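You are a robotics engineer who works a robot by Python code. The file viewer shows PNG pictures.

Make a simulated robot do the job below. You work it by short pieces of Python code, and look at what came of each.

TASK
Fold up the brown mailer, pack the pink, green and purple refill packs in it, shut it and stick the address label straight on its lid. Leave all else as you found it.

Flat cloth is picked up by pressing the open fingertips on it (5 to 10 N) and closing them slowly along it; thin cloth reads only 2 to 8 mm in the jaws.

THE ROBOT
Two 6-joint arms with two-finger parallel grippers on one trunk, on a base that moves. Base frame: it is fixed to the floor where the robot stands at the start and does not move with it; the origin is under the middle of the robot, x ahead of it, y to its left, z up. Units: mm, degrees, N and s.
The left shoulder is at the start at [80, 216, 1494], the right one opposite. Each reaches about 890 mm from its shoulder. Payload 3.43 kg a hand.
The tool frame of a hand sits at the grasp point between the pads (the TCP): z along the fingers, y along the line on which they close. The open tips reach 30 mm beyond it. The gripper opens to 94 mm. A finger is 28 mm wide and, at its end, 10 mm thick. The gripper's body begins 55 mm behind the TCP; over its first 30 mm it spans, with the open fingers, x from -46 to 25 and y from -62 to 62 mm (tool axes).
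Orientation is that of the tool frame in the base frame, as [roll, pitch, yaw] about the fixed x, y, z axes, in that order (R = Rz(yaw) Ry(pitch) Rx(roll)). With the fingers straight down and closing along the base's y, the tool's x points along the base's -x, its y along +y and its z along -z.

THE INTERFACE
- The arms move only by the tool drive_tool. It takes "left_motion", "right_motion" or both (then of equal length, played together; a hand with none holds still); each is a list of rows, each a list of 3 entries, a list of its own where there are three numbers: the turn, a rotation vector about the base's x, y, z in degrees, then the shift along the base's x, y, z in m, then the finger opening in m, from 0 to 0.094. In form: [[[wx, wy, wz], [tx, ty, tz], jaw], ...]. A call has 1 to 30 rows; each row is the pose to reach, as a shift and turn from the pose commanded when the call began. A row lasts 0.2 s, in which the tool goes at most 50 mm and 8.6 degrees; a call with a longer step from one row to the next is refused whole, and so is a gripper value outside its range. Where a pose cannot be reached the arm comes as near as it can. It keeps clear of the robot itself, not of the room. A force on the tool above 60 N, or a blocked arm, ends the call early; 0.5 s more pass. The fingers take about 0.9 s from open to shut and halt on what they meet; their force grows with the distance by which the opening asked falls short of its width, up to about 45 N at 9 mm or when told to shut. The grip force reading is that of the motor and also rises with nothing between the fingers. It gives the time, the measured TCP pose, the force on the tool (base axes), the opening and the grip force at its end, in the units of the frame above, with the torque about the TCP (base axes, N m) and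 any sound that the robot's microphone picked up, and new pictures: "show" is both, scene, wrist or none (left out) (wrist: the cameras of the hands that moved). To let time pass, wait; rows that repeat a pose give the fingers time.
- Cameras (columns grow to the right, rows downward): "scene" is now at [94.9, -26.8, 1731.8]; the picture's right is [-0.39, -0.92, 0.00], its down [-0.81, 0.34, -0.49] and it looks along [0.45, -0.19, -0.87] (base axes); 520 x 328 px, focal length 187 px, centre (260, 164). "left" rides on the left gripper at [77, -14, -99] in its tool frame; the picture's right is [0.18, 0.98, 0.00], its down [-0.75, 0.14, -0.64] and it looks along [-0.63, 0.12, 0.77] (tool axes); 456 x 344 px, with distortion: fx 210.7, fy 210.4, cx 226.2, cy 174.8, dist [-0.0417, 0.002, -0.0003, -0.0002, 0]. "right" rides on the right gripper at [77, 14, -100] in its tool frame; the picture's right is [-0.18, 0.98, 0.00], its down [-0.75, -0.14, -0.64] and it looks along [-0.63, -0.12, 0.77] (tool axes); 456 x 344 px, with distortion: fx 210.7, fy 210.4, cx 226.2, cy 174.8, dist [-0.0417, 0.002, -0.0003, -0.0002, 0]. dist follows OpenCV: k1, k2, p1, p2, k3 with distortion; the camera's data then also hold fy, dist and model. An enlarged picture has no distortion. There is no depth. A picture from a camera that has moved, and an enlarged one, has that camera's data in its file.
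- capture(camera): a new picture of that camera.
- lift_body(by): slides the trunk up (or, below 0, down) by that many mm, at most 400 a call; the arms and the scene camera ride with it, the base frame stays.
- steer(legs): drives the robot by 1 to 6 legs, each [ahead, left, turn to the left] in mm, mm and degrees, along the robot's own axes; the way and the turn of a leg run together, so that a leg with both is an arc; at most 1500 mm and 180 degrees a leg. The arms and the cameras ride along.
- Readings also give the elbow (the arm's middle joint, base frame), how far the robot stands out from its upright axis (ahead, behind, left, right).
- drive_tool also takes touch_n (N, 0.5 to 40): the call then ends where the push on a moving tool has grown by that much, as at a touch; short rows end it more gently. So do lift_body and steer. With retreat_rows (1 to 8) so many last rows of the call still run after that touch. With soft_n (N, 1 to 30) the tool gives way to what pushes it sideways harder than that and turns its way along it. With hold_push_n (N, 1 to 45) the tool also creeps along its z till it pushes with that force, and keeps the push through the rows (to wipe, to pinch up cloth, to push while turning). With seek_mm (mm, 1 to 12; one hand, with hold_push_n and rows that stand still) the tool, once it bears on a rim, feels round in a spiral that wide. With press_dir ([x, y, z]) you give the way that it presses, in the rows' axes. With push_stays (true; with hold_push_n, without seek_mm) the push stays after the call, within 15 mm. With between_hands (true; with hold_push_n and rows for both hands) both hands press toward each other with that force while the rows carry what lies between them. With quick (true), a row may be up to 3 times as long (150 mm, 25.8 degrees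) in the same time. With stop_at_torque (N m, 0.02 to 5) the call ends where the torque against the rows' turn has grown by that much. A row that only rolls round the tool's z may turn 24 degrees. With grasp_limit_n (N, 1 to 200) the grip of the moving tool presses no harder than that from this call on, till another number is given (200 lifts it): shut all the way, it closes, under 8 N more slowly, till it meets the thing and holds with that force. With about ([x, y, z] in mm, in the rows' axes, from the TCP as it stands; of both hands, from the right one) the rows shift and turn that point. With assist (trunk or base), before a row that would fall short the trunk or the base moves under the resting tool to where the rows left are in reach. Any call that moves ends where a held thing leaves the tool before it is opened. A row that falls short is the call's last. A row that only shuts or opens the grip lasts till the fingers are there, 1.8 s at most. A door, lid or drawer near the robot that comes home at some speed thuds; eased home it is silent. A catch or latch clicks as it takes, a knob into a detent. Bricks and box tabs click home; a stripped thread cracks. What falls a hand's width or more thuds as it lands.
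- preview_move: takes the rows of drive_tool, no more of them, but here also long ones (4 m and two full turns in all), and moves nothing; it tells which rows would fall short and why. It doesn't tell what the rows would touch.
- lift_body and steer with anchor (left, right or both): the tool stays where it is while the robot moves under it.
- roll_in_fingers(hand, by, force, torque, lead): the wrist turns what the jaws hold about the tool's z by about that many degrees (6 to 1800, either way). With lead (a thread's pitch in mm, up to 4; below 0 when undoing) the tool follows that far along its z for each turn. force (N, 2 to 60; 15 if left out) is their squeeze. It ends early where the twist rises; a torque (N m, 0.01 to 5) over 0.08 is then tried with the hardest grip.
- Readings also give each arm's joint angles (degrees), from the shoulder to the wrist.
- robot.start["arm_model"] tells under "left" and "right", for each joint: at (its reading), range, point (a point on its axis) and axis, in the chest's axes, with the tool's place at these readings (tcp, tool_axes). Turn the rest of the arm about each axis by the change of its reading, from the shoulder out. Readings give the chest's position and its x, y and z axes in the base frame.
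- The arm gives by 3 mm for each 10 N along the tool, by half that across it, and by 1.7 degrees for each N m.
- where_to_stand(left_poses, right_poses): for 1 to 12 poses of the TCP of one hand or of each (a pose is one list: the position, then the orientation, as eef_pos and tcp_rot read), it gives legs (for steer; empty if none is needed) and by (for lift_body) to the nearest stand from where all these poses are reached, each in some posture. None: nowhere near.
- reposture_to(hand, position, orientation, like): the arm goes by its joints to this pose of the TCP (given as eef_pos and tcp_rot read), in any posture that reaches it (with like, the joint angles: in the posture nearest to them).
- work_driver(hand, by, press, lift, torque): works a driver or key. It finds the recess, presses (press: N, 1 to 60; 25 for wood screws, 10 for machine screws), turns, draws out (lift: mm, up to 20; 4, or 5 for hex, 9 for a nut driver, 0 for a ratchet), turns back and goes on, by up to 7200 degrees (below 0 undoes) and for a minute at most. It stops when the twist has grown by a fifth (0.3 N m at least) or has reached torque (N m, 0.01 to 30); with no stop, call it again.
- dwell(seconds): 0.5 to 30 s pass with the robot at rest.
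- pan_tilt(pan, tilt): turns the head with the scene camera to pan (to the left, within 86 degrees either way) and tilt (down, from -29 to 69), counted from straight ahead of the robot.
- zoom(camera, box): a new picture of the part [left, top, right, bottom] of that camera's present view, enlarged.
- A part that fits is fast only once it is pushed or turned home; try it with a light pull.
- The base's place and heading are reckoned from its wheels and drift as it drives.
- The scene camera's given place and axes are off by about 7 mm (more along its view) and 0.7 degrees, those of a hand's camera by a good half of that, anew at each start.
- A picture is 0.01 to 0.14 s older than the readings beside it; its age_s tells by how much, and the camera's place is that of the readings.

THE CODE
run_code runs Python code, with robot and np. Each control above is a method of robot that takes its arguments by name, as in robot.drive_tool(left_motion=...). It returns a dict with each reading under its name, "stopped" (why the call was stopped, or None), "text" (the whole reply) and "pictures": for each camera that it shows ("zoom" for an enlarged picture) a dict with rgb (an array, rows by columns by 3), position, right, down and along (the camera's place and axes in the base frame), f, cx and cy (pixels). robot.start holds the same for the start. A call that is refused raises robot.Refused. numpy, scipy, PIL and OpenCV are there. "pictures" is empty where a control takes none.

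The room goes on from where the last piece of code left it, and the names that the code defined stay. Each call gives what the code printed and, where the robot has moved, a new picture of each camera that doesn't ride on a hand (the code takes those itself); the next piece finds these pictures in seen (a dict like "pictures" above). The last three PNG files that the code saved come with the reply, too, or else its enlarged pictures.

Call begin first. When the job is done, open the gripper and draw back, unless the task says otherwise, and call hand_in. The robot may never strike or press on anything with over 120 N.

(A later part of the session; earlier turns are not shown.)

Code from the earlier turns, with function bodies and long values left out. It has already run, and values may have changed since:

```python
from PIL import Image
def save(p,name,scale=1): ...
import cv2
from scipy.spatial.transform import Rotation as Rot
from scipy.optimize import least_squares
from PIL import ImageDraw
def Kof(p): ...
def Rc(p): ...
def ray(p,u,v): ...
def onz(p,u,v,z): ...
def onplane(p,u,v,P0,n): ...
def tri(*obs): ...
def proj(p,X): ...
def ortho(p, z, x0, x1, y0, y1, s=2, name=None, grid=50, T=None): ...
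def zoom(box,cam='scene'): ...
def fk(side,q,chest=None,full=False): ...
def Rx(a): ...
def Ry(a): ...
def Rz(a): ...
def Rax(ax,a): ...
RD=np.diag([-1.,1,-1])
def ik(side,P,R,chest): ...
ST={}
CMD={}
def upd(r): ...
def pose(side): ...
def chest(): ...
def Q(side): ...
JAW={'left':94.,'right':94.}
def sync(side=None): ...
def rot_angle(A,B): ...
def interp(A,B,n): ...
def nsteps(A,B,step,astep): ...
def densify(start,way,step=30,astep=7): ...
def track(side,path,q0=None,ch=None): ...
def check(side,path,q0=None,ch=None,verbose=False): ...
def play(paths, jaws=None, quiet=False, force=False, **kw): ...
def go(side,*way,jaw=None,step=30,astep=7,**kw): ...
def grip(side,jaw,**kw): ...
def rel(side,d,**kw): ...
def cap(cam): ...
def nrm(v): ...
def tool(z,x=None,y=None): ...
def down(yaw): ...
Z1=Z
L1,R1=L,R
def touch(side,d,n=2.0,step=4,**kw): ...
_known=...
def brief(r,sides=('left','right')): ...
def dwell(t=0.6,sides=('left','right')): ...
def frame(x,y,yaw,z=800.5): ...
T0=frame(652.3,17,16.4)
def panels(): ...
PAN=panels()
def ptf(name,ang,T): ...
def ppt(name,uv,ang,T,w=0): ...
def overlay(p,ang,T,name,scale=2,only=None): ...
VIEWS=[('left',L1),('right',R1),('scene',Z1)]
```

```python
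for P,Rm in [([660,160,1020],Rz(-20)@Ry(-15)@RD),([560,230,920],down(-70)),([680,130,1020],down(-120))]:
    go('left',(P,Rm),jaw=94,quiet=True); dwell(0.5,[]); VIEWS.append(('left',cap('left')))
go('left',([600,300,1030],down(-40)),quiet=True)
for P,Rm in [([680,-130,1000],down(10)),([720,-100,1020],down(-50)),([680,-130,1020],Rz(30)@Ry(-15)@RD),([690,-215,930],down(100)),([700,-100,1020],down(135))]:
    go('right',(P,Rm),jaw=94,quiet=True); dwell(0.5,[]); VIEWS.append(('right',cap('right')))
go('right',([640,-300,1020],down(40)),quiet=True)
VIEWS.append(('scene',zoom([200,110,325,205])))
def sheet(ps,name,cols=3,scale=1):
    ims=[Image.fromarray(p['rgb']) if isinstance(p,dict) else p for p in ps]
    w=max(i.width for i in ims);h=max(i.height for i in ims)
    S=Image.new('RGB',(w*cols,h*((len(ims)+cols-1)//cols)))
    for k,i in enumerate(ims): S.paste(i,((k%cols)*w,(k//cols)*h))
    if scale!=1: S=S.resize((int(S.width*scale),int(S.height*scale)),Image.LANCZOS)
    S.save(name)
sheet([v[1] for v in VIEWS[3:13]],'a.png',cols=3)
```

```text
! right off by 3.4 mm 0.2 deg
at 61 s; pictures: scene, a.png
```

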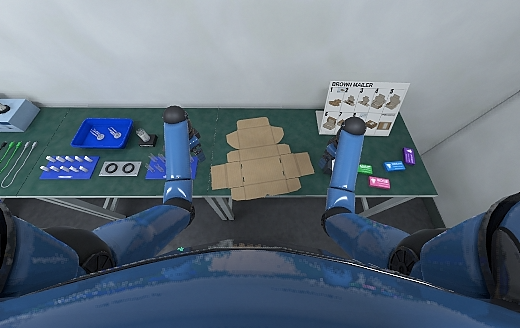

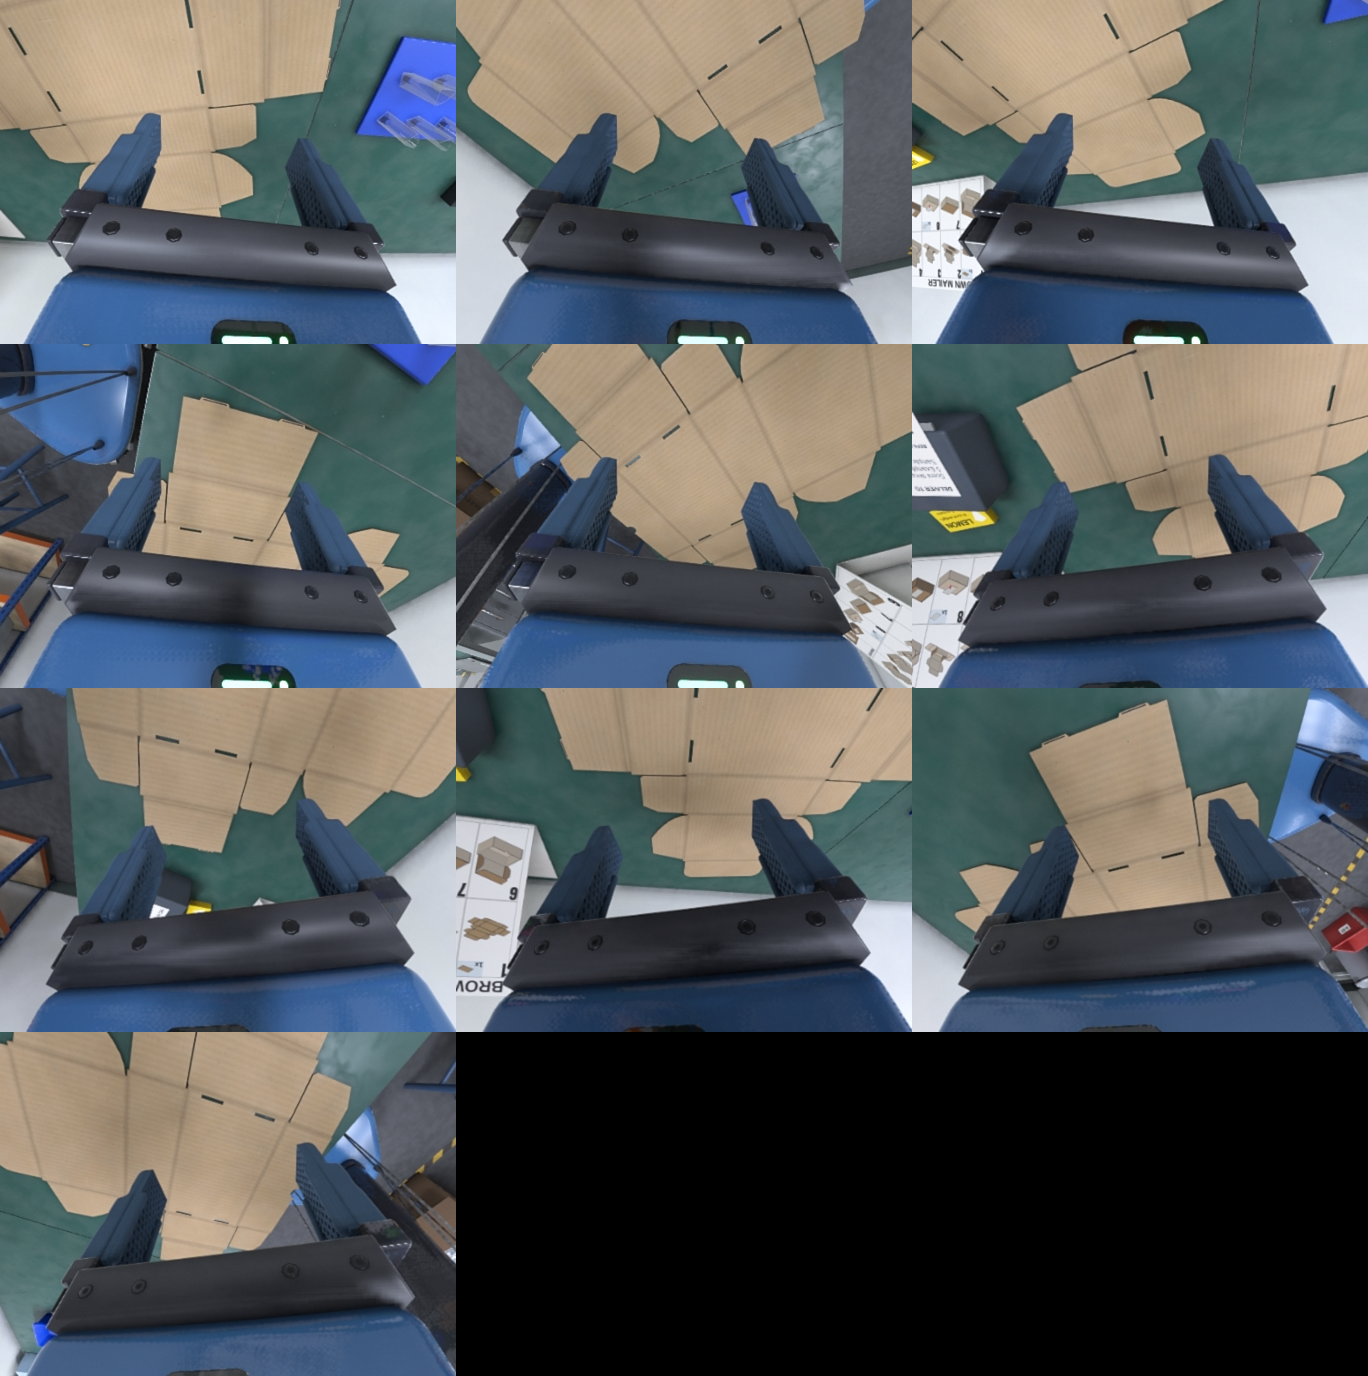

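```python
from scipy.ndimage import map_coordinates
CAL={c:np.zeros(6) for c in('left','right','scene')}
def corr(p,cam,c=None):
    c=CAL[cam] if c is None else c
    q=dict(p); Rm=Rc(p); q['position']=np.array(p['position'])+Rm@c[:3]; Rn=Rm@Rot.from_rotvec(np.radians(c[3:])).as_matrix()
    q['right'],q['down'],q['along']=Rn[:,0],Rn[:,1],Rn[:,2]; return q
# outline samples (point, outward normal) in the flat blank
segs=[]
for s in(1,-1):
    segs+=[((-72.3,202*s),(-69,279*s),(-1,0)),((72.3,202*s),(69,279*s),(1,0)),((-20,279*s),(20,279*s),(0,s)),((-68,279*s),(-57,279*s),(0,s)),((68,279*s),(57,279*s),(0,s)),
      ((-85,184*s),(-137,184*s),(0,s)),((85,184*s),(137,184*s),(0,s)),((-137,184*s),(-149,160*s),(-1,.5*s)),((137,184*s),(149,160*s),(1,.5*s)),((-153.5,15*s),(-153.5,110*s),(-1,0)),
      ((219,175*s),(270,175*s),(0,s)),((270,175*s),(293,110*s),(1,.35*s)),((305,101*s),(355,101*s),(0,s)),((375,0),(375,78*s),(1,0))]
SP=[];SN=[];SI=[]
for k,(a,b,n) in enumerate(segs):
    a=np.array(a,float);b=np.array(b,float);m=max(2,int(np.linalg.norm(b-a)/7))
    for t in np.linspace(.12,.88,m): SP.append(a+(b-a)*t);SN.append(nrm(n));SI.append(k%14)
SP=np.array(SP);SN=np.array(SN);SI=np.array(SI)
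def brown(p): f=p['rgb'].astype(float); return f[...,0]
def findedges(p,T,sc,rng,SP=SP,SN=SN):
    X=np.c_[SP*sc,np.full(len(SP),1.3)]@T[:3,:3].T+T[:3,3]; N=np.c_[SN,np.zeros(len(SN))]@T[:3,:3].T
    f=p['rgb'].astype(float); H,W=f.shape[:2]; out=[]
    ts=np.linspace(-rng,rng,61)
    for i in range(len(X)):
        if (X[i]-p['position'])@p['along']<20: continue
        uv=proj(p,X[i]+ts[:,None]*N[i])
        if uv.min()<2 or uv[:,0].max()>W-3 or uv[:,1].max()>H-3: continue
        c=np.stack([map_coordinates(f[...,k],[uv[:,1],uv[:,0]],order=1) for k in range(3)],1)
        a=c[:6].mean(0);b=c[-6:].mean(0)
        if not(a[0]>a[1]>a[2] and a[0]-a[2]>25 and b[1]-b[0]>12 and b[1]>=b[2]-2): continue
        th=(a[0]+b[0])/2; k=np.where((c[:-1,0]>th)&(c[1:,0]<=th))[0]
        if len(k)!=1: continue
        k=k[0]; fr=(c[k,0]-th)/(c[k,0]-c[k+1,0]); out.append((i,*(uv[k]+(uv[k+1]-uv[k])*fr)))
    return np.array(out).reshape(-1,3)
def rays(p,uv):
    if 'dist' in p and p['dist'] is not None: xy=cv2.undistortPoints(np.array(uv,float).reshape(-1,1,2),Kof(p),np.array(p['dist'],float)).reshape(-1,2)
    else: xy=(uv-[p['cx'],p['cy']])/p['f']
    return np.c_[xy,np.ones(len(xy))]@Rc(p).T
x=np.zeros(4+18+14); x[:4]=[651,-1,16.4,1]; x[16:22]=[-9,0,0,0,0.55,0]; x[16:22]=[9,0,0,0,0.55,0]
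cams=['left','right','scene']
def resid(x,E):
    T=frame(*x[:3]);rs=[]
    for (cam,p),e in zip(VIEWS,E):
        if len(e)==0: continue
        k=cams.index(cam);q=corr(p,cam,x[4+6*k:10+6*k]);d=rays(q,e[:,1:]);X=q['position']+d*((801.8-q['position'][2])/d[:,2])[:,None]
        Lc=(X-T[:3,3])@T[:3,:3];i=e[:,0].astype(int)
        w=np.clip(-d[:,2]/np.linalg.norm(d,axis=1),0,1)
        rs.append((((Lc[:,:2]-SP[i]*x[3])*SN[i]).sum(1)-x[22:][SI[i]])*w)
    pr=[x[4:7]/3,x[7:10]/.4,x[10:13]/3,x[13:16]/.4,x[16:19]/6,x[19:22]/.7,x[22:]*3]
    return np.concatenate(rs+[np.concatenate(pr)*2])
for rng in(10,7,5,5):
    E=[findedges(corr(p,c,x[4+6*cams.index(c):10+6*cams.index(c)]),frame(*x[:3]),x[3],rng) for c,p in VIEWS]
    s=least_squares(resid,x,args=(E,),loss='soft_l1');x=s.x
    print([len(e) for e in E],np.sqrt(np.mean(s.fun**2)))
np.set_printoptions(precision=3)
print(x[:4],x[4:22].reshape(3,6),x[22:])
np.set_printoptions(precision=1)
for k,c in enumerate(cams): CAL[c]=x[4+6*k:10+6*k].copy()
TB=frame(*x[:3])
overlay(corr(VIEWS[-1][1],'scene'),{},TB,'a.png'); overlay(corr(VIEWS[6][1],'left'),{},TB,'b.png'); overlay(corr(VIEWS[11][1],'right'),{},TB,'c.png')
```

```text
[59, 74, 164, 45, 32, 46, 42, 39, 54, 48, 50, 69, 28, 165] 0.5731473302169529
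[80, 82, 172, 60, 67, 98, 51, 44, 75, 58, 93, 70, 36, 174] 0.5408889177014601
[85, 83, 173, 54, 72, 99, 50, 44, 75, 58, 78, 70, 32, 175] 0.48781789296401823
[85, 83, 173, 54, 72, 99, 50, 44, 75, 58, 81, 70, 30, 175] 0.48472445043583323
[648.003  -0.652  16.586   0.986] [[-1.049 -1.045 -0.273 -0.554 -0.175  0.345]
 [ 0.276 -1.899  5.289 -0.344  0.252  0.377]
 [ 5.988  5.873 10.919 -0.015  0.613 -0.288]] [-0.062  0.269  0.212  0.074  0.1   -0.046  0.22  -0.661 -0.248 -0.003  0.46  -0.073  0.283 -0.593]
at 61 s; pictures: a.png, b.png, c.png
```

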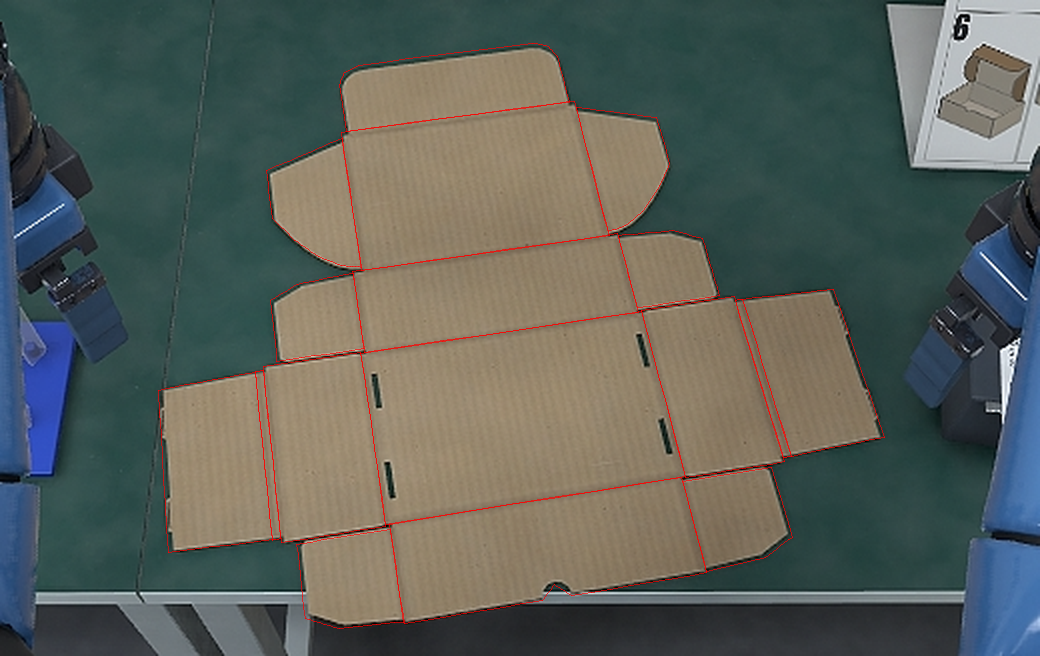

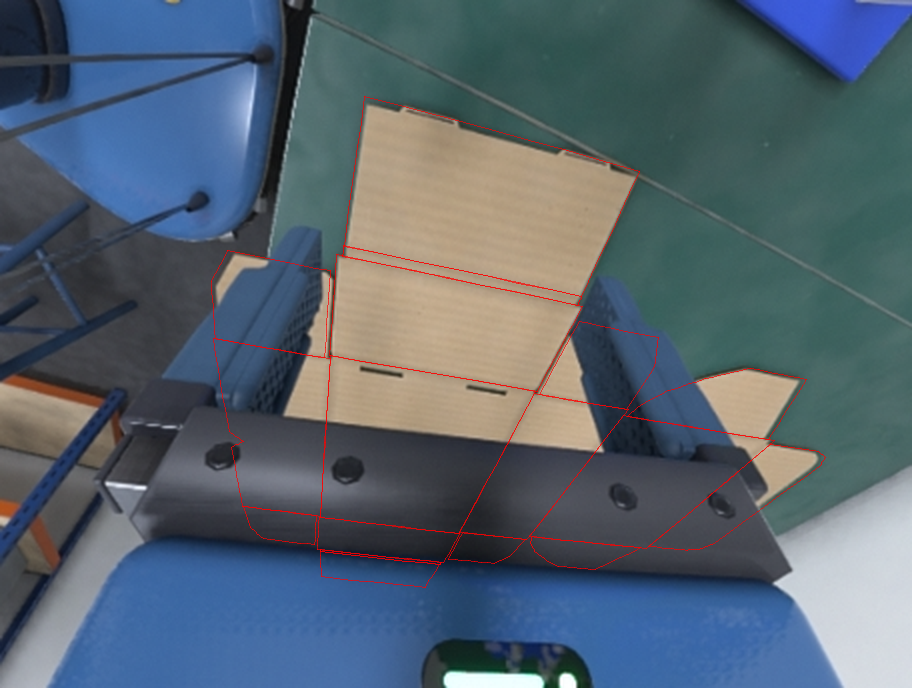

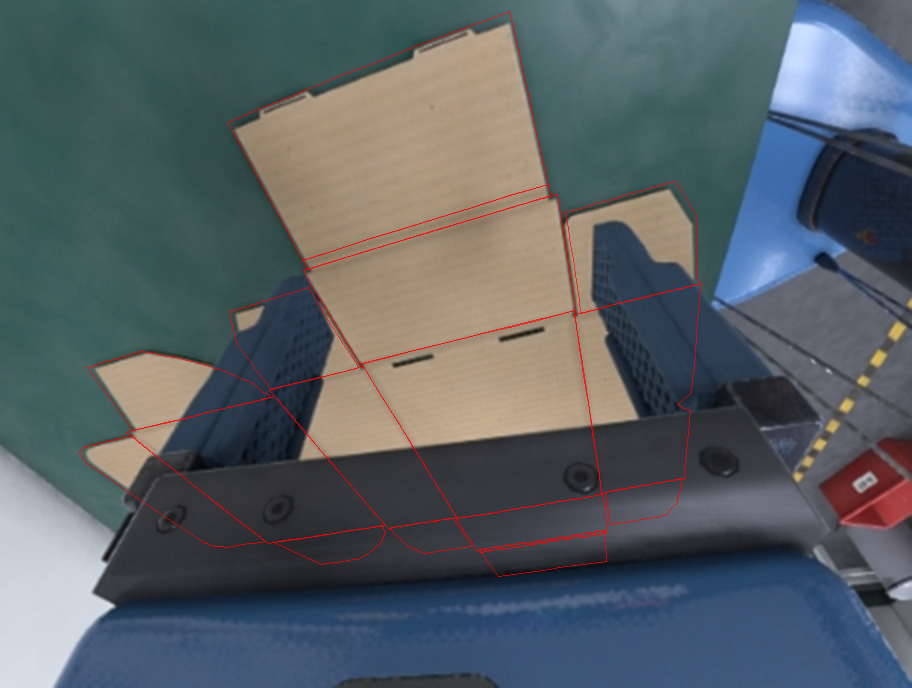

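```python
SC=0.986
PAN={k:(v[0],None if v[1] is None else tuple(np.array(v[1])*SC),v[2],[tuple(np.array(q)*SC) for q in v[3]]) for k,v in panels().items()}
SP=SP*SC
def zs(box): return corr(zoom(box),'scene')
def cc(cam): return corr(cap(cam),cam)
def zc(cam,box): return corr(zoom(box,cam),cam)
def around(X,rad,p=None):
    p=p or corr(cap('scene'),'scene'); uv=proj(p,X)[0]; d=(np.array(X)-p['position'])@p['along']; h=rad*p['f']/d
    return zs([max(0,uv[0]-h*1.585),max(0,uv[1]-h),min(520,uv[0]+h*1.585),min(328,uv[1]+h)])
sc=corr(cap('scene'),'scene')
Pv=np.array([520,20,1330.]); vd=nrm(Pv-sc['position'])
Rv=tool(np.cross([1,0,0],vd)*(1 if np.cross([1,0,0],vd)[1]>0 else -1),x=vd)
print(Rv, ik('right',Pv,Rv,chest()))
path=densify(CMD['right'],[([600,-200,1150],Rz(45)@Ry(-60)@RD),(Pv,Rv)])
print(check('right',path,verbose=True))
```

```text
[[ 0.6 -0.8 -0. ]
 [ 0.1  0.1  1. ]
 [-0.8 -0.6  0.1]] [(np.float64(20.220704112317435), array([ -3.4,   2.2,   0. , 126.8,  89.3, -77.8, -91.1])), (np.float64(20.220704112317435), array([ -3.4,   2.2,   0. , 126.8, -90.7,  77.8,  88.9])), (np.float64(-69.59406963511611), array([ 176.6, -116.6,    0. ,  126.8,  -81.5,  -98.7,  130.4])), (np.float64(-69.59406963511611), array([ 176.6, -116.6,    0. ,  126.8,   98.5,   98.7,  -49.6]))]
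[ 635.6 -288.9 1034.4] 6.2 [  15.6   12.2    0.   100.8    5.5 -108.8  -47.6]
[ 631.1 -277.8 1048.9] 7.6 [  16.8    9.6    0.   106.2   11.2 -107.4  -47.2]
[ 626.7 -266.7 1063.3] 9.5 [  18.1    7.1    0.   110.9   16.9 -105.5  -46.8]
[ 622.2 -255.6 1077.8] 12.0 [  19.4    4.6    0.   115.    22.5 -103.   -46.5]
[ 617.8 -244.4 1092.2] 15.0 [  20.6    2.2    0.   118.4   28.2 -100.   -46.6]
[ 613.3 -233.3 1106.7] 18.5 [ 21.8  -0.3   0.  121.3  33.8 -96.5 -47. ]
[ 608.9 -222.2 1121.1] 22.3 [ 22.9  -2.8   0.  123.6  39.4 -92.7 -48. ]
[ 604.4 -211.1 1135.6] 21.6 [ 23.8  -5.2   0.  125.4  45.  -88.5 -49.4]
[ 600. -200. 1150.] 20.3 [ 24.3  -7.6   0.  126.7  50.7 -84.1 -51.4]
[ 592.7 -180.  1166.4] 19.0 [ 23.1  -8.5   0.  128.   55.4 -83.1 -55.1]
[ 585.5 -160.  1182.7] 18.0 [ 21.7  -9.1   0.  129.   59.9 -82.1 -58.9]
[ 578.2 -140.  1199.1] 17.2 [ 19.9  -9.4   0.  129.8  64.2 -81.2 -62.7]
[ 570.9 -120.  1215.5] 16.8 [ 17.7  -9.3   0.  130.2  68.3 -80.4 -66.4]
[ 563.6 -100.  1231.8] 16.6 [ 15.3  -8.9   0.  130.4  72.1 -79.6 -70.1]
[ 556.4  -80.  1248.2] 16.6 [ 12.6  -8.1   0.  130.4  75.6 -78.9 -73.7]
[ 549.1  -60.  1264.5] 16.8 [  9.6  -6.8   0.  130.2  78.9 -78.3 -77.3]
[ 541.8  -40.  1280.9] 17.3 [  6.5  -5.2   0.  129.7  81.9 -77.9 -80.8]
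[ 534.5  -20.  1297.3] 18.0 [  3.2  -3.1   0.  129.   84.6 -77.6 -84.3]
[ 527.3    0.  1313.6] 19.0 [ -0.1  -0.7   0.  128.   87.1 -77.6 -87.7]
[ 520.   20. 1330.] 20.2 [ -3.4   2.2   0.  126.8  89.3 -77.8 -91.1]
(np.float64(6.236360861626039), np.float64(5.702897490214411))
at 61 s; pictures: none, as the robot has not moved
```

```python
play({'right':path},{'right':20}); dwell(0.5,[])
def toolview(side,name,mode):
    P,Rm=pose(side); p=around(P-Rm[:,2]*70,120)
    T=np.eye(4);T[:3,3]=P
    T[:3,:3]=np.stack([Rm[:,1],Rm[:,2],Rm[:,0]],1) if mode=='yz' else np.stack([Rm[:,0],Rm[:,2],-Rm[:,1]],1)
    ortho(p,0,-100,100,-250,50,3.5,name,grid=10,T=T); return p
toolview('right','a.png','yz')
go('right',(Pv,Rv@Rz(90))); dwell(0.5,[])
toolview('right','b.png','xz')
```

```text
right [ 520.4   20.7 1329.8] [-79.   50.    8.8] F [0.5 0.  0.1] T [0.0, -0.01, -0.03] w 20.0 g 0.0
  right [ 518.5   20.1 1331. ] [ 80.4  39.1 173.7] F [-0.1 -0.3  0.3] T [0.0, 0.0, 0.01] w 20.0 g 0.1
at 70 s; pictures: scene, a.png, b.png
```

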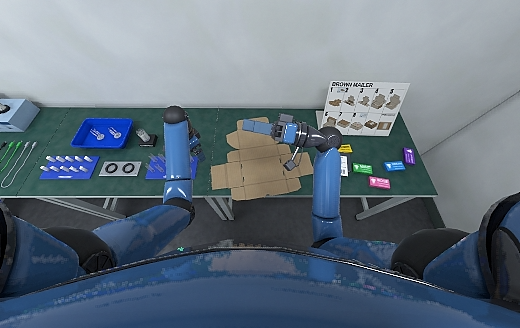

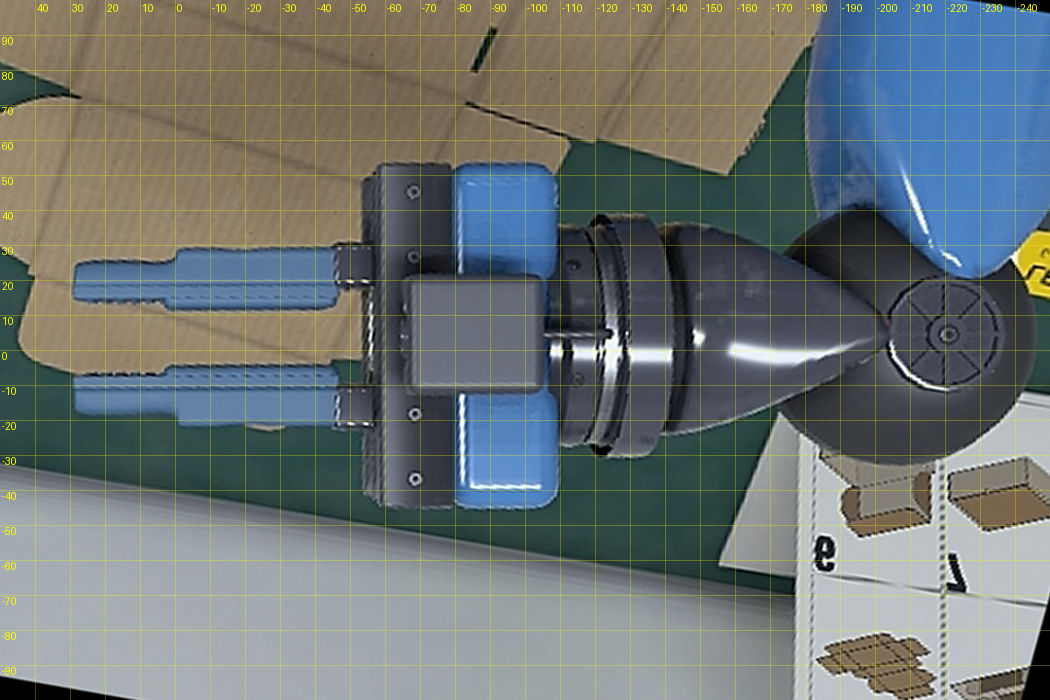

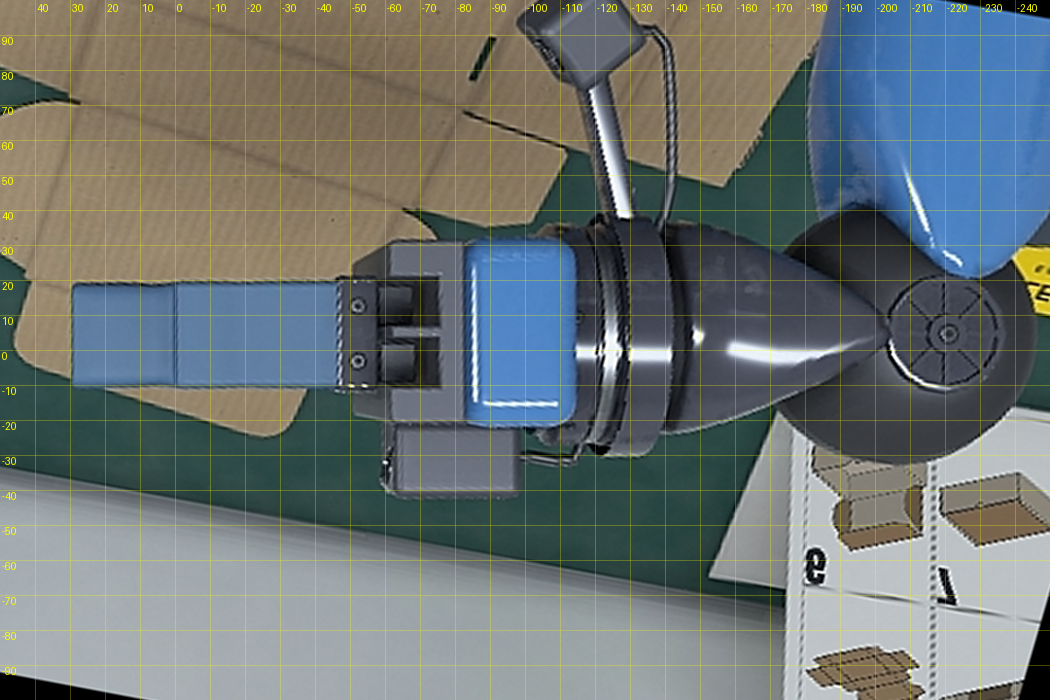

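```python
go('right',(Pv,Rv),([600,-200,1150],Rz(45)@Ry(-60)@RD),([600,-280,1000],down(7)),jaw=0,quiet=True)
go('left',([540,260,1000],down(7)),jaw=0,quiet=True)
r=upd(robot.steer(legs=[[94,-110,0],[0,0,10]])); brief(r); print(ST['robot x, y, heading'],ST['stands out']); sync()
r=upd(robot.lift_body(by=-30)); sync()
def fitflat(ps,T,sel=None,rngs=(12,7,4)):
    x=np.array([T[0,3],T[1,3],np.degrees(np.arctan2(T[1,0],T[0,0]))]); sp,sn=(SP,SN) if sel is None else (SP[sel],SN[sel])
    def res(x,E):
        T=frame(*x);rs=[]
        for q,e in zip(ps,E):
            if len(e)==0: continue
            d=rays(q,e[:,1:]);X=q['position']+d*((801.8-q['position'][2])/d[:,2])[:,None];Lc=(X-T[:3,3])@T[:3,:3];i=e[:,0].astype(int)
            rs.append(((Lc[:,:2]-sp[i])*sn[i]).sum(1))
        return np.concatenate(rs)
    for g in rngs:
        E=[findedges(q,frame(*x),1,g,sp,sn) for q in ps]; s=least_squares(res,x,args=(E,),loss='soft_l1'); x=s.x
    print('fit',np.round(x,2).tolist(),[len(e) for e in E],round(float(np.sqrt(np.mean(s.fun**2))),2)); return frame(*x)
Z=around([740,25,800],290)
TBs=fitflat([Z],TB); Lp,Rp=cc('left'),cc('right'); fitflat([Lp],TBs); fitflat([Rp],TBs)
overlay(Z,{},TBs,'a.png')
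```

```text
left [ 587.2  232.1 1001.1] [ 179.9    0.2 -163. ] F [ 0.5  0.1 -0.2] T [0.02, 0.03, 0.0] w 0.0 g 31.1
  right [ 739.2 -289.5 1000.5] [-180.     0.4 -163. ] F [ 0.8 -1.1  0.1] T [0.04, 0.0, -0.04] w 0.0 g 33.4
[201.4, -127.8, 16.4] [516.0, 391.0, 382.0, 376.0]
fit [647.48, -2.84, 16.35] [172] 0.43
fit [645.07, -1.9, 16.23] [54] 0.47
fit [647.58, -4.51, 16.52] [54] 0.39
at 83 s; pictures: scene, a.png
```

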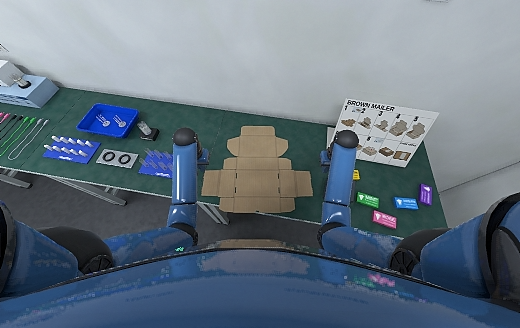

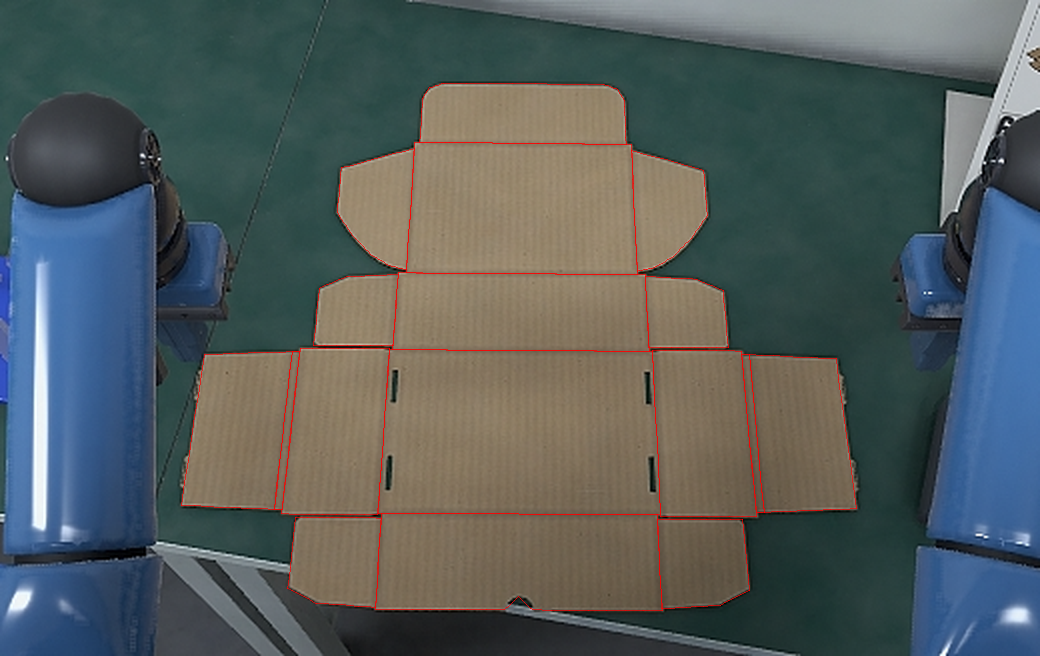

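```python
TB=frame(647,-3,16.4)
def Wd(p): return TB[:3,:3]@np.array(p,float)+TB[:3,3]
def Dd(d): return TB[:3,:3]@np.array(d,float)
def Lc(P): return (np.array(P,float)-TB[:3,3])@TB[:3,:3]
def tp(p,Rl,off=(0,0,30)):
    Rm=TB[:3,:3]@Rl; return (Wd(p)-Rm@np.array(off,float),Rm)
def tip(side,off=(0,0,30)):
    P,Rm=pose(side); return Lc(P+Rm@np.array(off,float))
def Fl(side): return np.array(ST.get(side+'_mean force',ST[side+'_contact_force']))@TB[:3,:3]
def upd(r):
    for s in('left','right'): ST.pop(s+'_mean force',None)
    for k,v in r.items():
        if k!='pictures': ST[k]=v
    return r
def brief(r,sides=('left','right')):
    for s in sides: print(' ',s,'tip',tip(s),'F',Fl(s),'T',np.round(np.array(r[s+'_wrist_torque'])@TB[:3,:3],2).tolist(),'w',r[s+'_width'],'g',r[s+'_gripper_force'])
    if r.get('stopped'): print('  STOPPED:',r['stopped'][:110])
    for l in r['text'].split('\n'):
        if l and not l.startswith(_known): print('  >>',l)
def lrel(side,d,**kw): return rel(side,Dd(d),**kw)
def ltouch(side,d,n=2,step=2,**kw): return rel(side,Dd(d),step=step,touch_n=n,**kw)
def hold(side,n=12):
    return play({side:[CMD[side]]*6},hold_push_n=n,push_stays=True)
def view(name='a.png',ang=None,c=(60,0,40),rad=250):
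    p=around(Wd(c),rad)
    if ang is None: save(p,name,2)
    else: overlay(p,ang,TB,name)
    return p
play({'left':densify(CMD['left'],[tp((30,80,100),down(-90)),tp((30,80,12),down(-90))]),'right':densify(CMD['right'],[tp((-120,-160,150),down(90)),tp((-167,-85,60),down(90)),tp((-167,-85,10),down(90))])})
ltouch('left',(0,0,-16)); hold('left',12)
ltouch('right',(0,0,-14),step=1)
dwell()
save(cc('right'),'b.png',2); view()
```

```text
left tip [30.1 79.5 12.7] F [ 0.3  0.4 -0.5] T [0.01, -0.01, 0.0] w 0.0 g 30.8
  right tip [-165.   -85.7   10.8] F [ 0.1 -0.1  0.4] T [-0.02, -0.0, -0.02] w 0.0 g 33.4
  left tip [30.9 79.9  3.1] F [-0.2  0.3  0.4] T [-0.05, -0.02, 0.02] w 0.0 g 31.5
  STOPPED: stopped in row 7 (left hand): the force on the tool changed by as much as was asked; the commanded pose now li
  left tip [30.9 79.9  3. ] F [-1.   0.2 10.4] T [-0.05, 0.05, 0.0] w 0.0 g 31.4
  right tip [-165.1  -84.6   -0.7] F [ 0.7 -0.3 -0.7] T [-0.0, -0.01, -0.05] w 0.0 g 33.3
  STOPPED: stopped in row 14 (right hand): the force on the tool changed by as much as was asked; the commanded pose now 
  left tip [30.9 79.9  3. ] F [-1.  -0.2 11.4] T [-0.04, 0.04, 0.0] w 0.0 g 31.3
  right tip [-165.2  -84.6   -0.6] F [ 0.  -0.3  0.1] T [0.03, 0.01, 0.0] w 0.0 g 32.7
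at 95 s; pictures: scene, b.png, a.png
```

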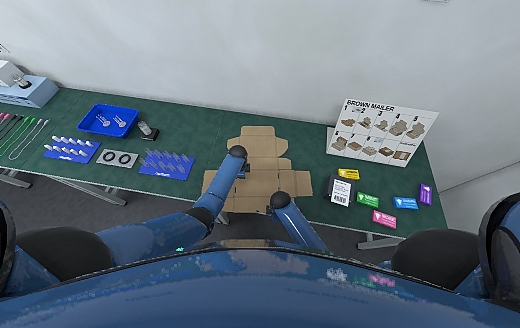

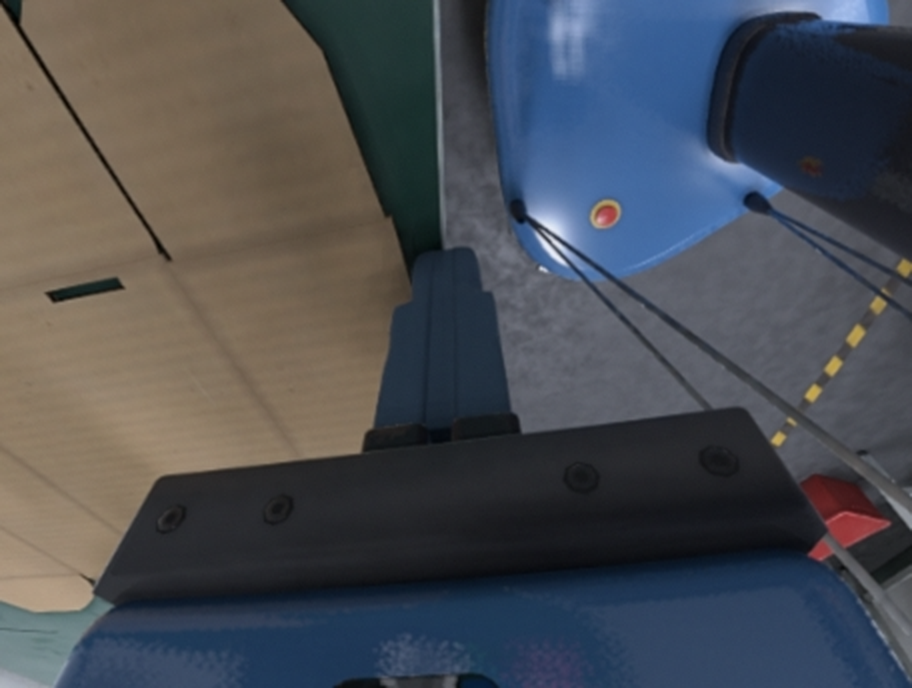

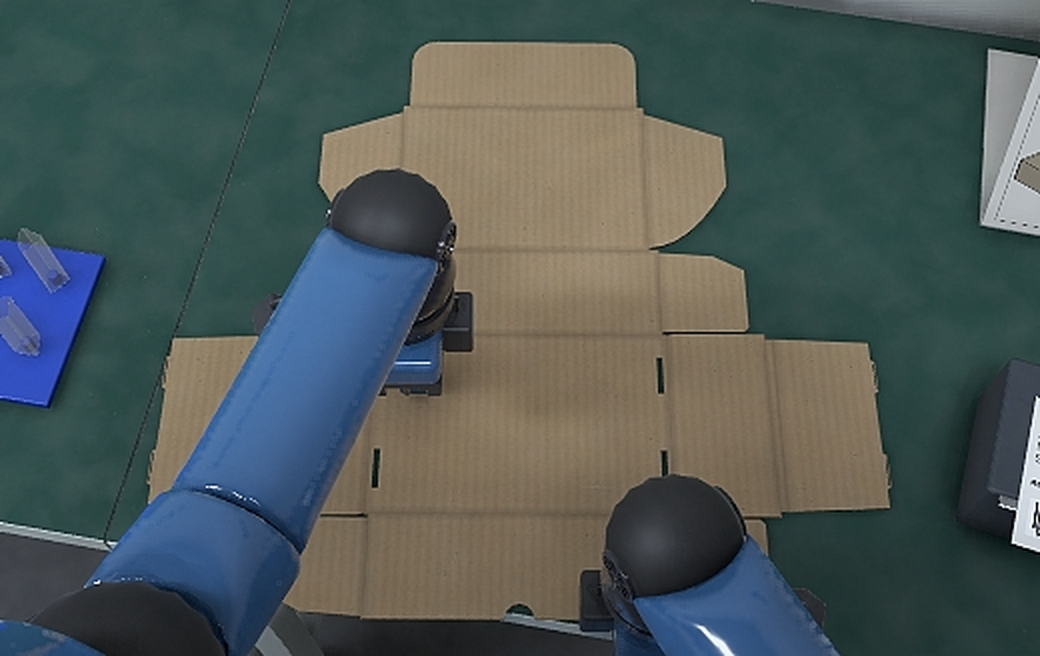

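```python
lrel('right',(0,0,0.3),quiet=True)
ltouch('right',(8,0,0),n=2.5,step=0.7); dwell(0.6,['right'])
P0,R0=CMD['right']
r=play({'right':[CMD['right']]*5},hold_push_n=4,press_dir=Dd((1,0,0)).tolist())
P0,R0=CMD['right']
path=[(P0+Dd((77.4-np.sqrt(77.4**2-h*h),0,h)),R0) for h in np.arange(1,16,1.)]
r=play({'right':path},hold_push_n=4,press_dir=Dd((1,0,0)).tolist())
dwell(0.6)
overlay(cc('right'),{'F':11},TB,'b.png'); view()
```

```text
right tip [-162.   -86.     0.1] F [ 0.2 -0.6 -0.1] T [0.0, 0.01, 0.03] w 0.0 g 33.1
  STOPPED: stopped in row 7 (right hand): the force on the tool changed by as much as was asked; the commanded pose now l
  right tip [-161.9  -86.     0.1] F [ 0.  -0.1  0. ] T [0.02, 0.03, 0.0] w 0.0 g 33.1
  right tip [-159.3  -86.8   -0.9] F [-2.1 -0.1  0.4] T [-0.03, 0.1, 0.0] w 0.0 g 33.1
  right tip [-156.7  -87.1   13.6] F [-3.1 -1.6 -1.6] T [-0.06, 0.12, 0.0] w 0.0 g 32.8
  left tip [31.5 79.6  3. ] F [-0.5 -0.  11.7] T [-0.02, 0.04, 0.06] w 0.0 g 31.2
  right tip [-157.8  -86.    15. ] F [-2.2 -1.2 -1.4] T [-0.06, 0.14, 0.02] w 0.0 g 33.2
at 103 s; pictures: scene, b.png, a.png
```

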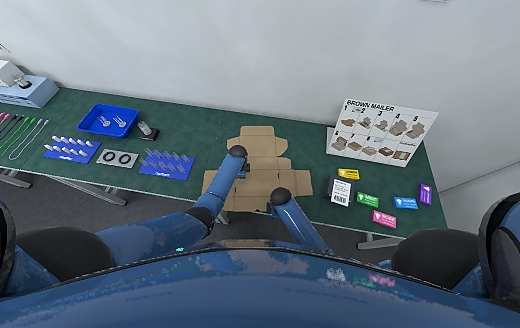

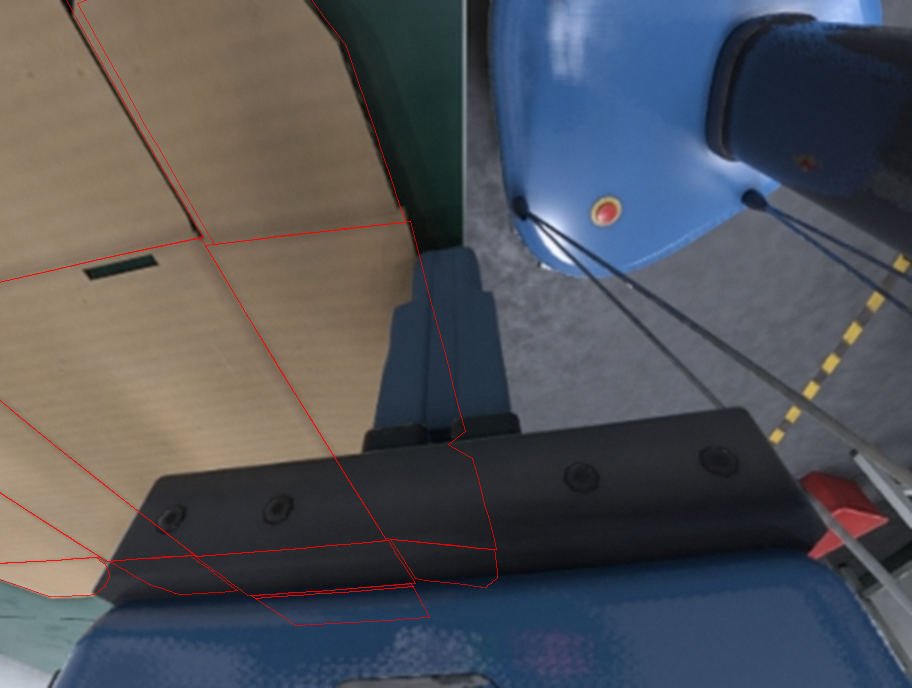

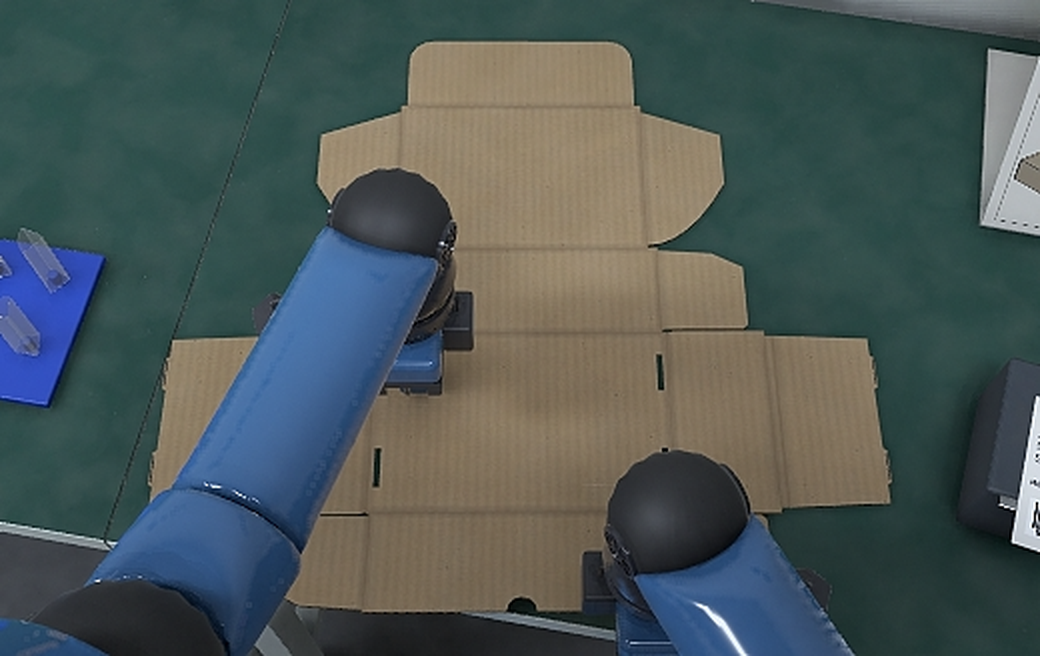

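```python
hold('left',22)
def arc_to(h0,h1,n=4,Lw=77.4,d=(1,0,0),side='right',dh=2.):
    P0,R0=CMD[side]; f=lambda h:Lw-np.sqrt(Lw**2-h*h); d=np.array(d,float)
    path=[(P0+Dd(d*(f(h)-f(h0))+[0,0,h-h0]),R0) for h in np.linspace(h0,h1,int(abs(h1-h0)/dh)+1)[1:]]
    r=play({side:path},hold_push_n=n,press_dir=Dd(d).tolist(),quiet=True); dwell(0.8,[side])
arc_to(15,25,3.5); arc_to(25,35,3)
overlay(cc('right'),{'F':27},TB,'b.png'); view()
```

```text
left tip [31.5 79.6  2.9] F [-3.3  1.2 20.9] T [-0.05, 0.11, 0.08] w 0.0 g 31.0
  right tip [-148.1  -85.7   25.1] F [-0.3 -0.  -0.1] T [0.01, 0.01, -0.05] w 0.0 g 32.8
  right tip [-139.8  -86.7   35.3] F [-0. -0. -0.] T [-0.02, -0.03, 0.0] w 0.0 g 33.3
at 109 s; pictures: scene, b.png, a.png
```

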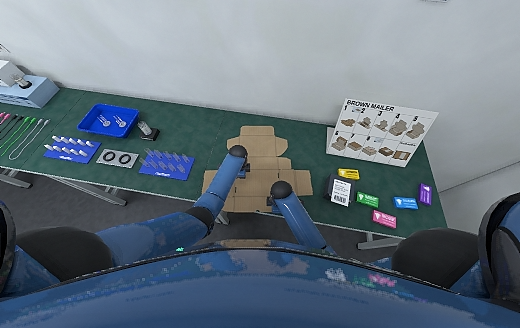

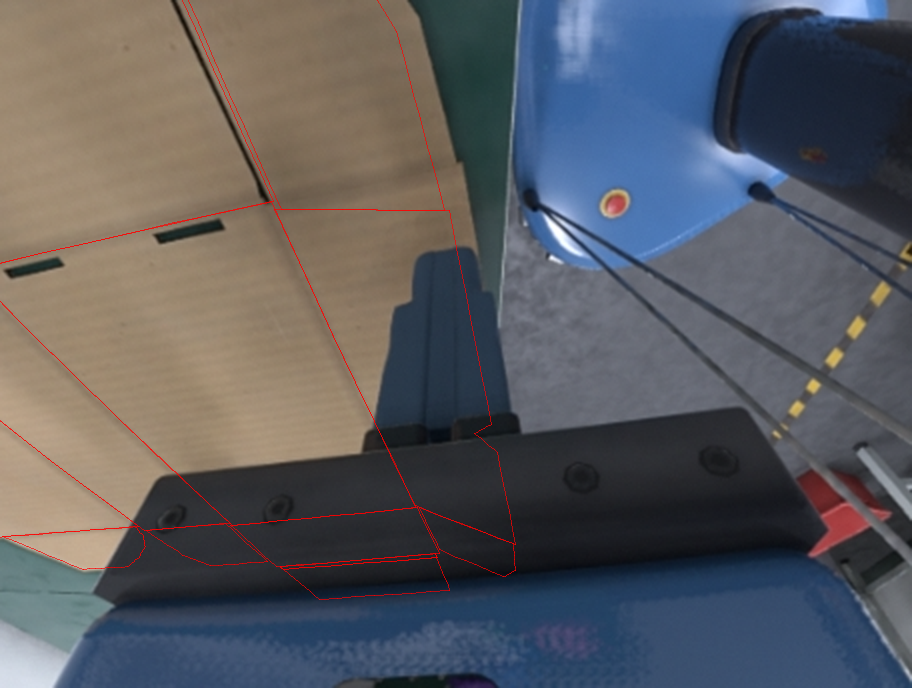

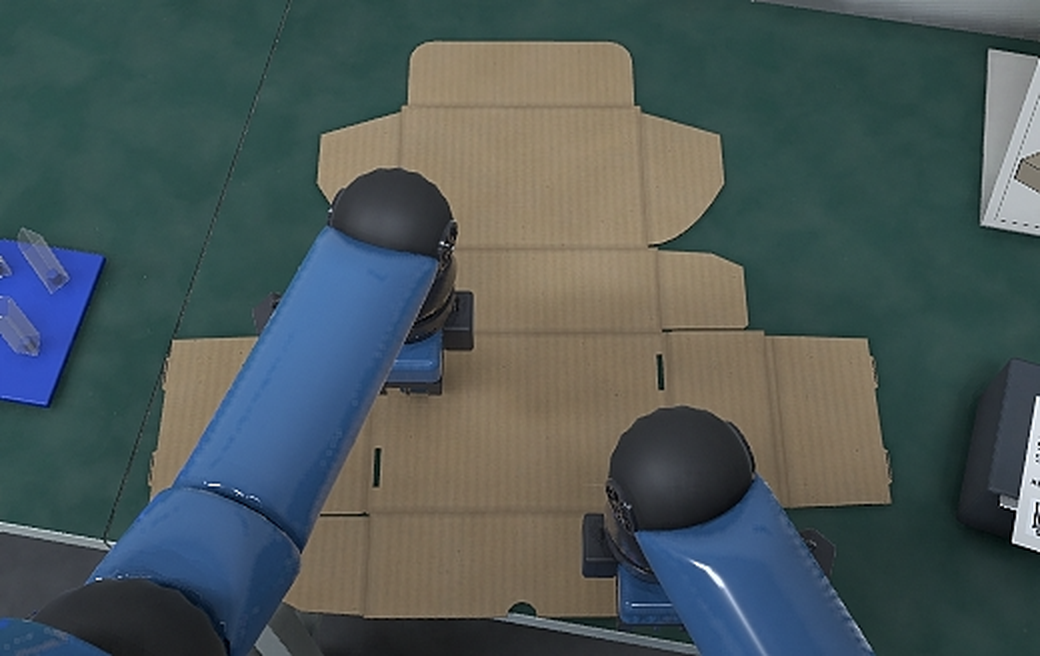

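```python
from matplotlib.path import Path as MPath
```

```text
Traceback (most recent call last):
  File "code23", line 2, in <module>
    from matplotlib.path import Path as MPath
ModuleNotFoundError: No module named 'matplotlib'
at 109 s; pictures: none, as the robot has not moved
```

```python
def handboxes(j):
    h=j/2
    return {'f+':([-14,h,0],[14,h+10.5,30]),'f-':([-14,-h-10.5,0],[14,-h,30]),'F+':([-15,h-1,-55],[15,h+15,0]),'F-':([-15,-h-15,-55],[15,-h+1,0]),
      'body':([-27,-max(48,h+15),-112],[27,max(48,h+15),-54]),'block':([-47,-17,-100],[-25,17,-58]),'cam':([66,-32,-137],[108,32,-96]),'stalk':([30,-18,-143],[70,18,-118]),
      'wrist':([-31,-31,-205],[31,31,-112])}
def boxdist(X,lo,hi):
    d=np.maximum(np.array(lo)-X,X-np.array(hi)); return np.linalg.norm(np.maximum(d,0),axis=1)+np.minimum(d.max(1),0)
def segdist(X,a,b):
    t=np.clip((X-a)@(b-a)/((b-a)@(b-a)),0,1); return np.linalg.norm(X-a-t[:,None]*(b-a),axis=1)
PS={}
for n,v in PAN.items():
    poly=np.array(v[3],np.float32); lo=poly.min(0);hi=poly.max(0)
    g=[(a,b) for a in np.arange(lo[0],hi[0],6) for b in np.arange(lo[1],hi[1],6) if cv2.pointPolygonTest(poly,(float(a),float(b)),False)>0]
    for i in range(len(poly)):
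        a,b=poly[i],poly[(i+1)%len(poly)]; g+=list(np.linspace(a,b,int(np.linalg.norm(b-a)/3)+2))
    PS[n]=np.array(g)
def armpts(side,P,Rm,q=None):
    s=ik(side,P,Rm,chest())
    if not s: return None
    q0=Q(side) if q is None else q
    qq=min(s,key=lambda t:np.abs(t[1]-q0).sum()+(1000 if t[0]<-15 else 0))[1]; pts=fk(side,qq,chest(),True)[2]; return pts[3],pts[5]
def boxpts(lo,hi,st=12):
    ax=[np.linspace(a,b,max(2,int((b-a)/st)+1)) for a,b in zip(lo,hi)]; return np.stack(np.meshgrid(*ax),-1).reshape(-1,3)
OBS={}
def clear(side,ps,ang,j=None,other=None,thr=12,ignore=()):
    P,Rm=ps; j=JAW[side] if j is None else j; hb=handboxes(j); out={}
    clouds={n:ppt(n,PS[n],ang,TB) for n in PAN if n not in ignore} if ang is not None else {}
    clouds.update(OBS)
    if other is not None:
        os_,(Po,Ro),jo=other
        clouds['OTHER']=np.concatenate([boxpts(*b) for b in handboxes(jo).values()])@Ro.T+Po
    ap=armpts(side,P,Rm)
    for n,X in clouds.items():
        Xt=(X-P)@Rm
        for k,b in hb.items():
            d=boxdist(Xt,*b).min()
            if d<(thr if n!='OTHER' else 30): out[k+'/'+n]=round(float(d),1)
        if ap is not None:
            d=segdist(X,*ap).min()-48
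            if d<30: out['arm/'+n]=round(float(d),1)
    if other is not None and ap is not None:
        ao=armpts(os_,Po,Ro)
        if ao is not None:
            d=segdist(np.linspace(*ao,20),*ap).min()-96
            if d<30: out['arm/arm']=round(float(d),1)
            X=np.concatenate([boxpts(*b) for b in hb.values()])@Rm.T+P; d=segdist(X,*ao).min()-48
            if d<30: out['hand/arm']=round(float(d),1)
    for k,b in hb.items():
        X=boxpts(*b,st=8)@Rm.T+P; on=(X[:,:2]-TE0)@TEn>0
        if on.any():
            d=X[on,2].min()-800
            if d<thr and not(k[0]=='f' and d>2): out[k+'/table']=round(float(d),1)
    return out
sc=corr(cap('scene'),'scene')
ortho(sc,800,380,1150,-900,500,0.85,'a.png',grid=100)
ortho(Z,800,-220,-60,-300,300,1.8,'b.png',grid=20,T=frame(647,-3,16.4,0))
```

```text
at 109 s; pictures: a.png, b.png
```

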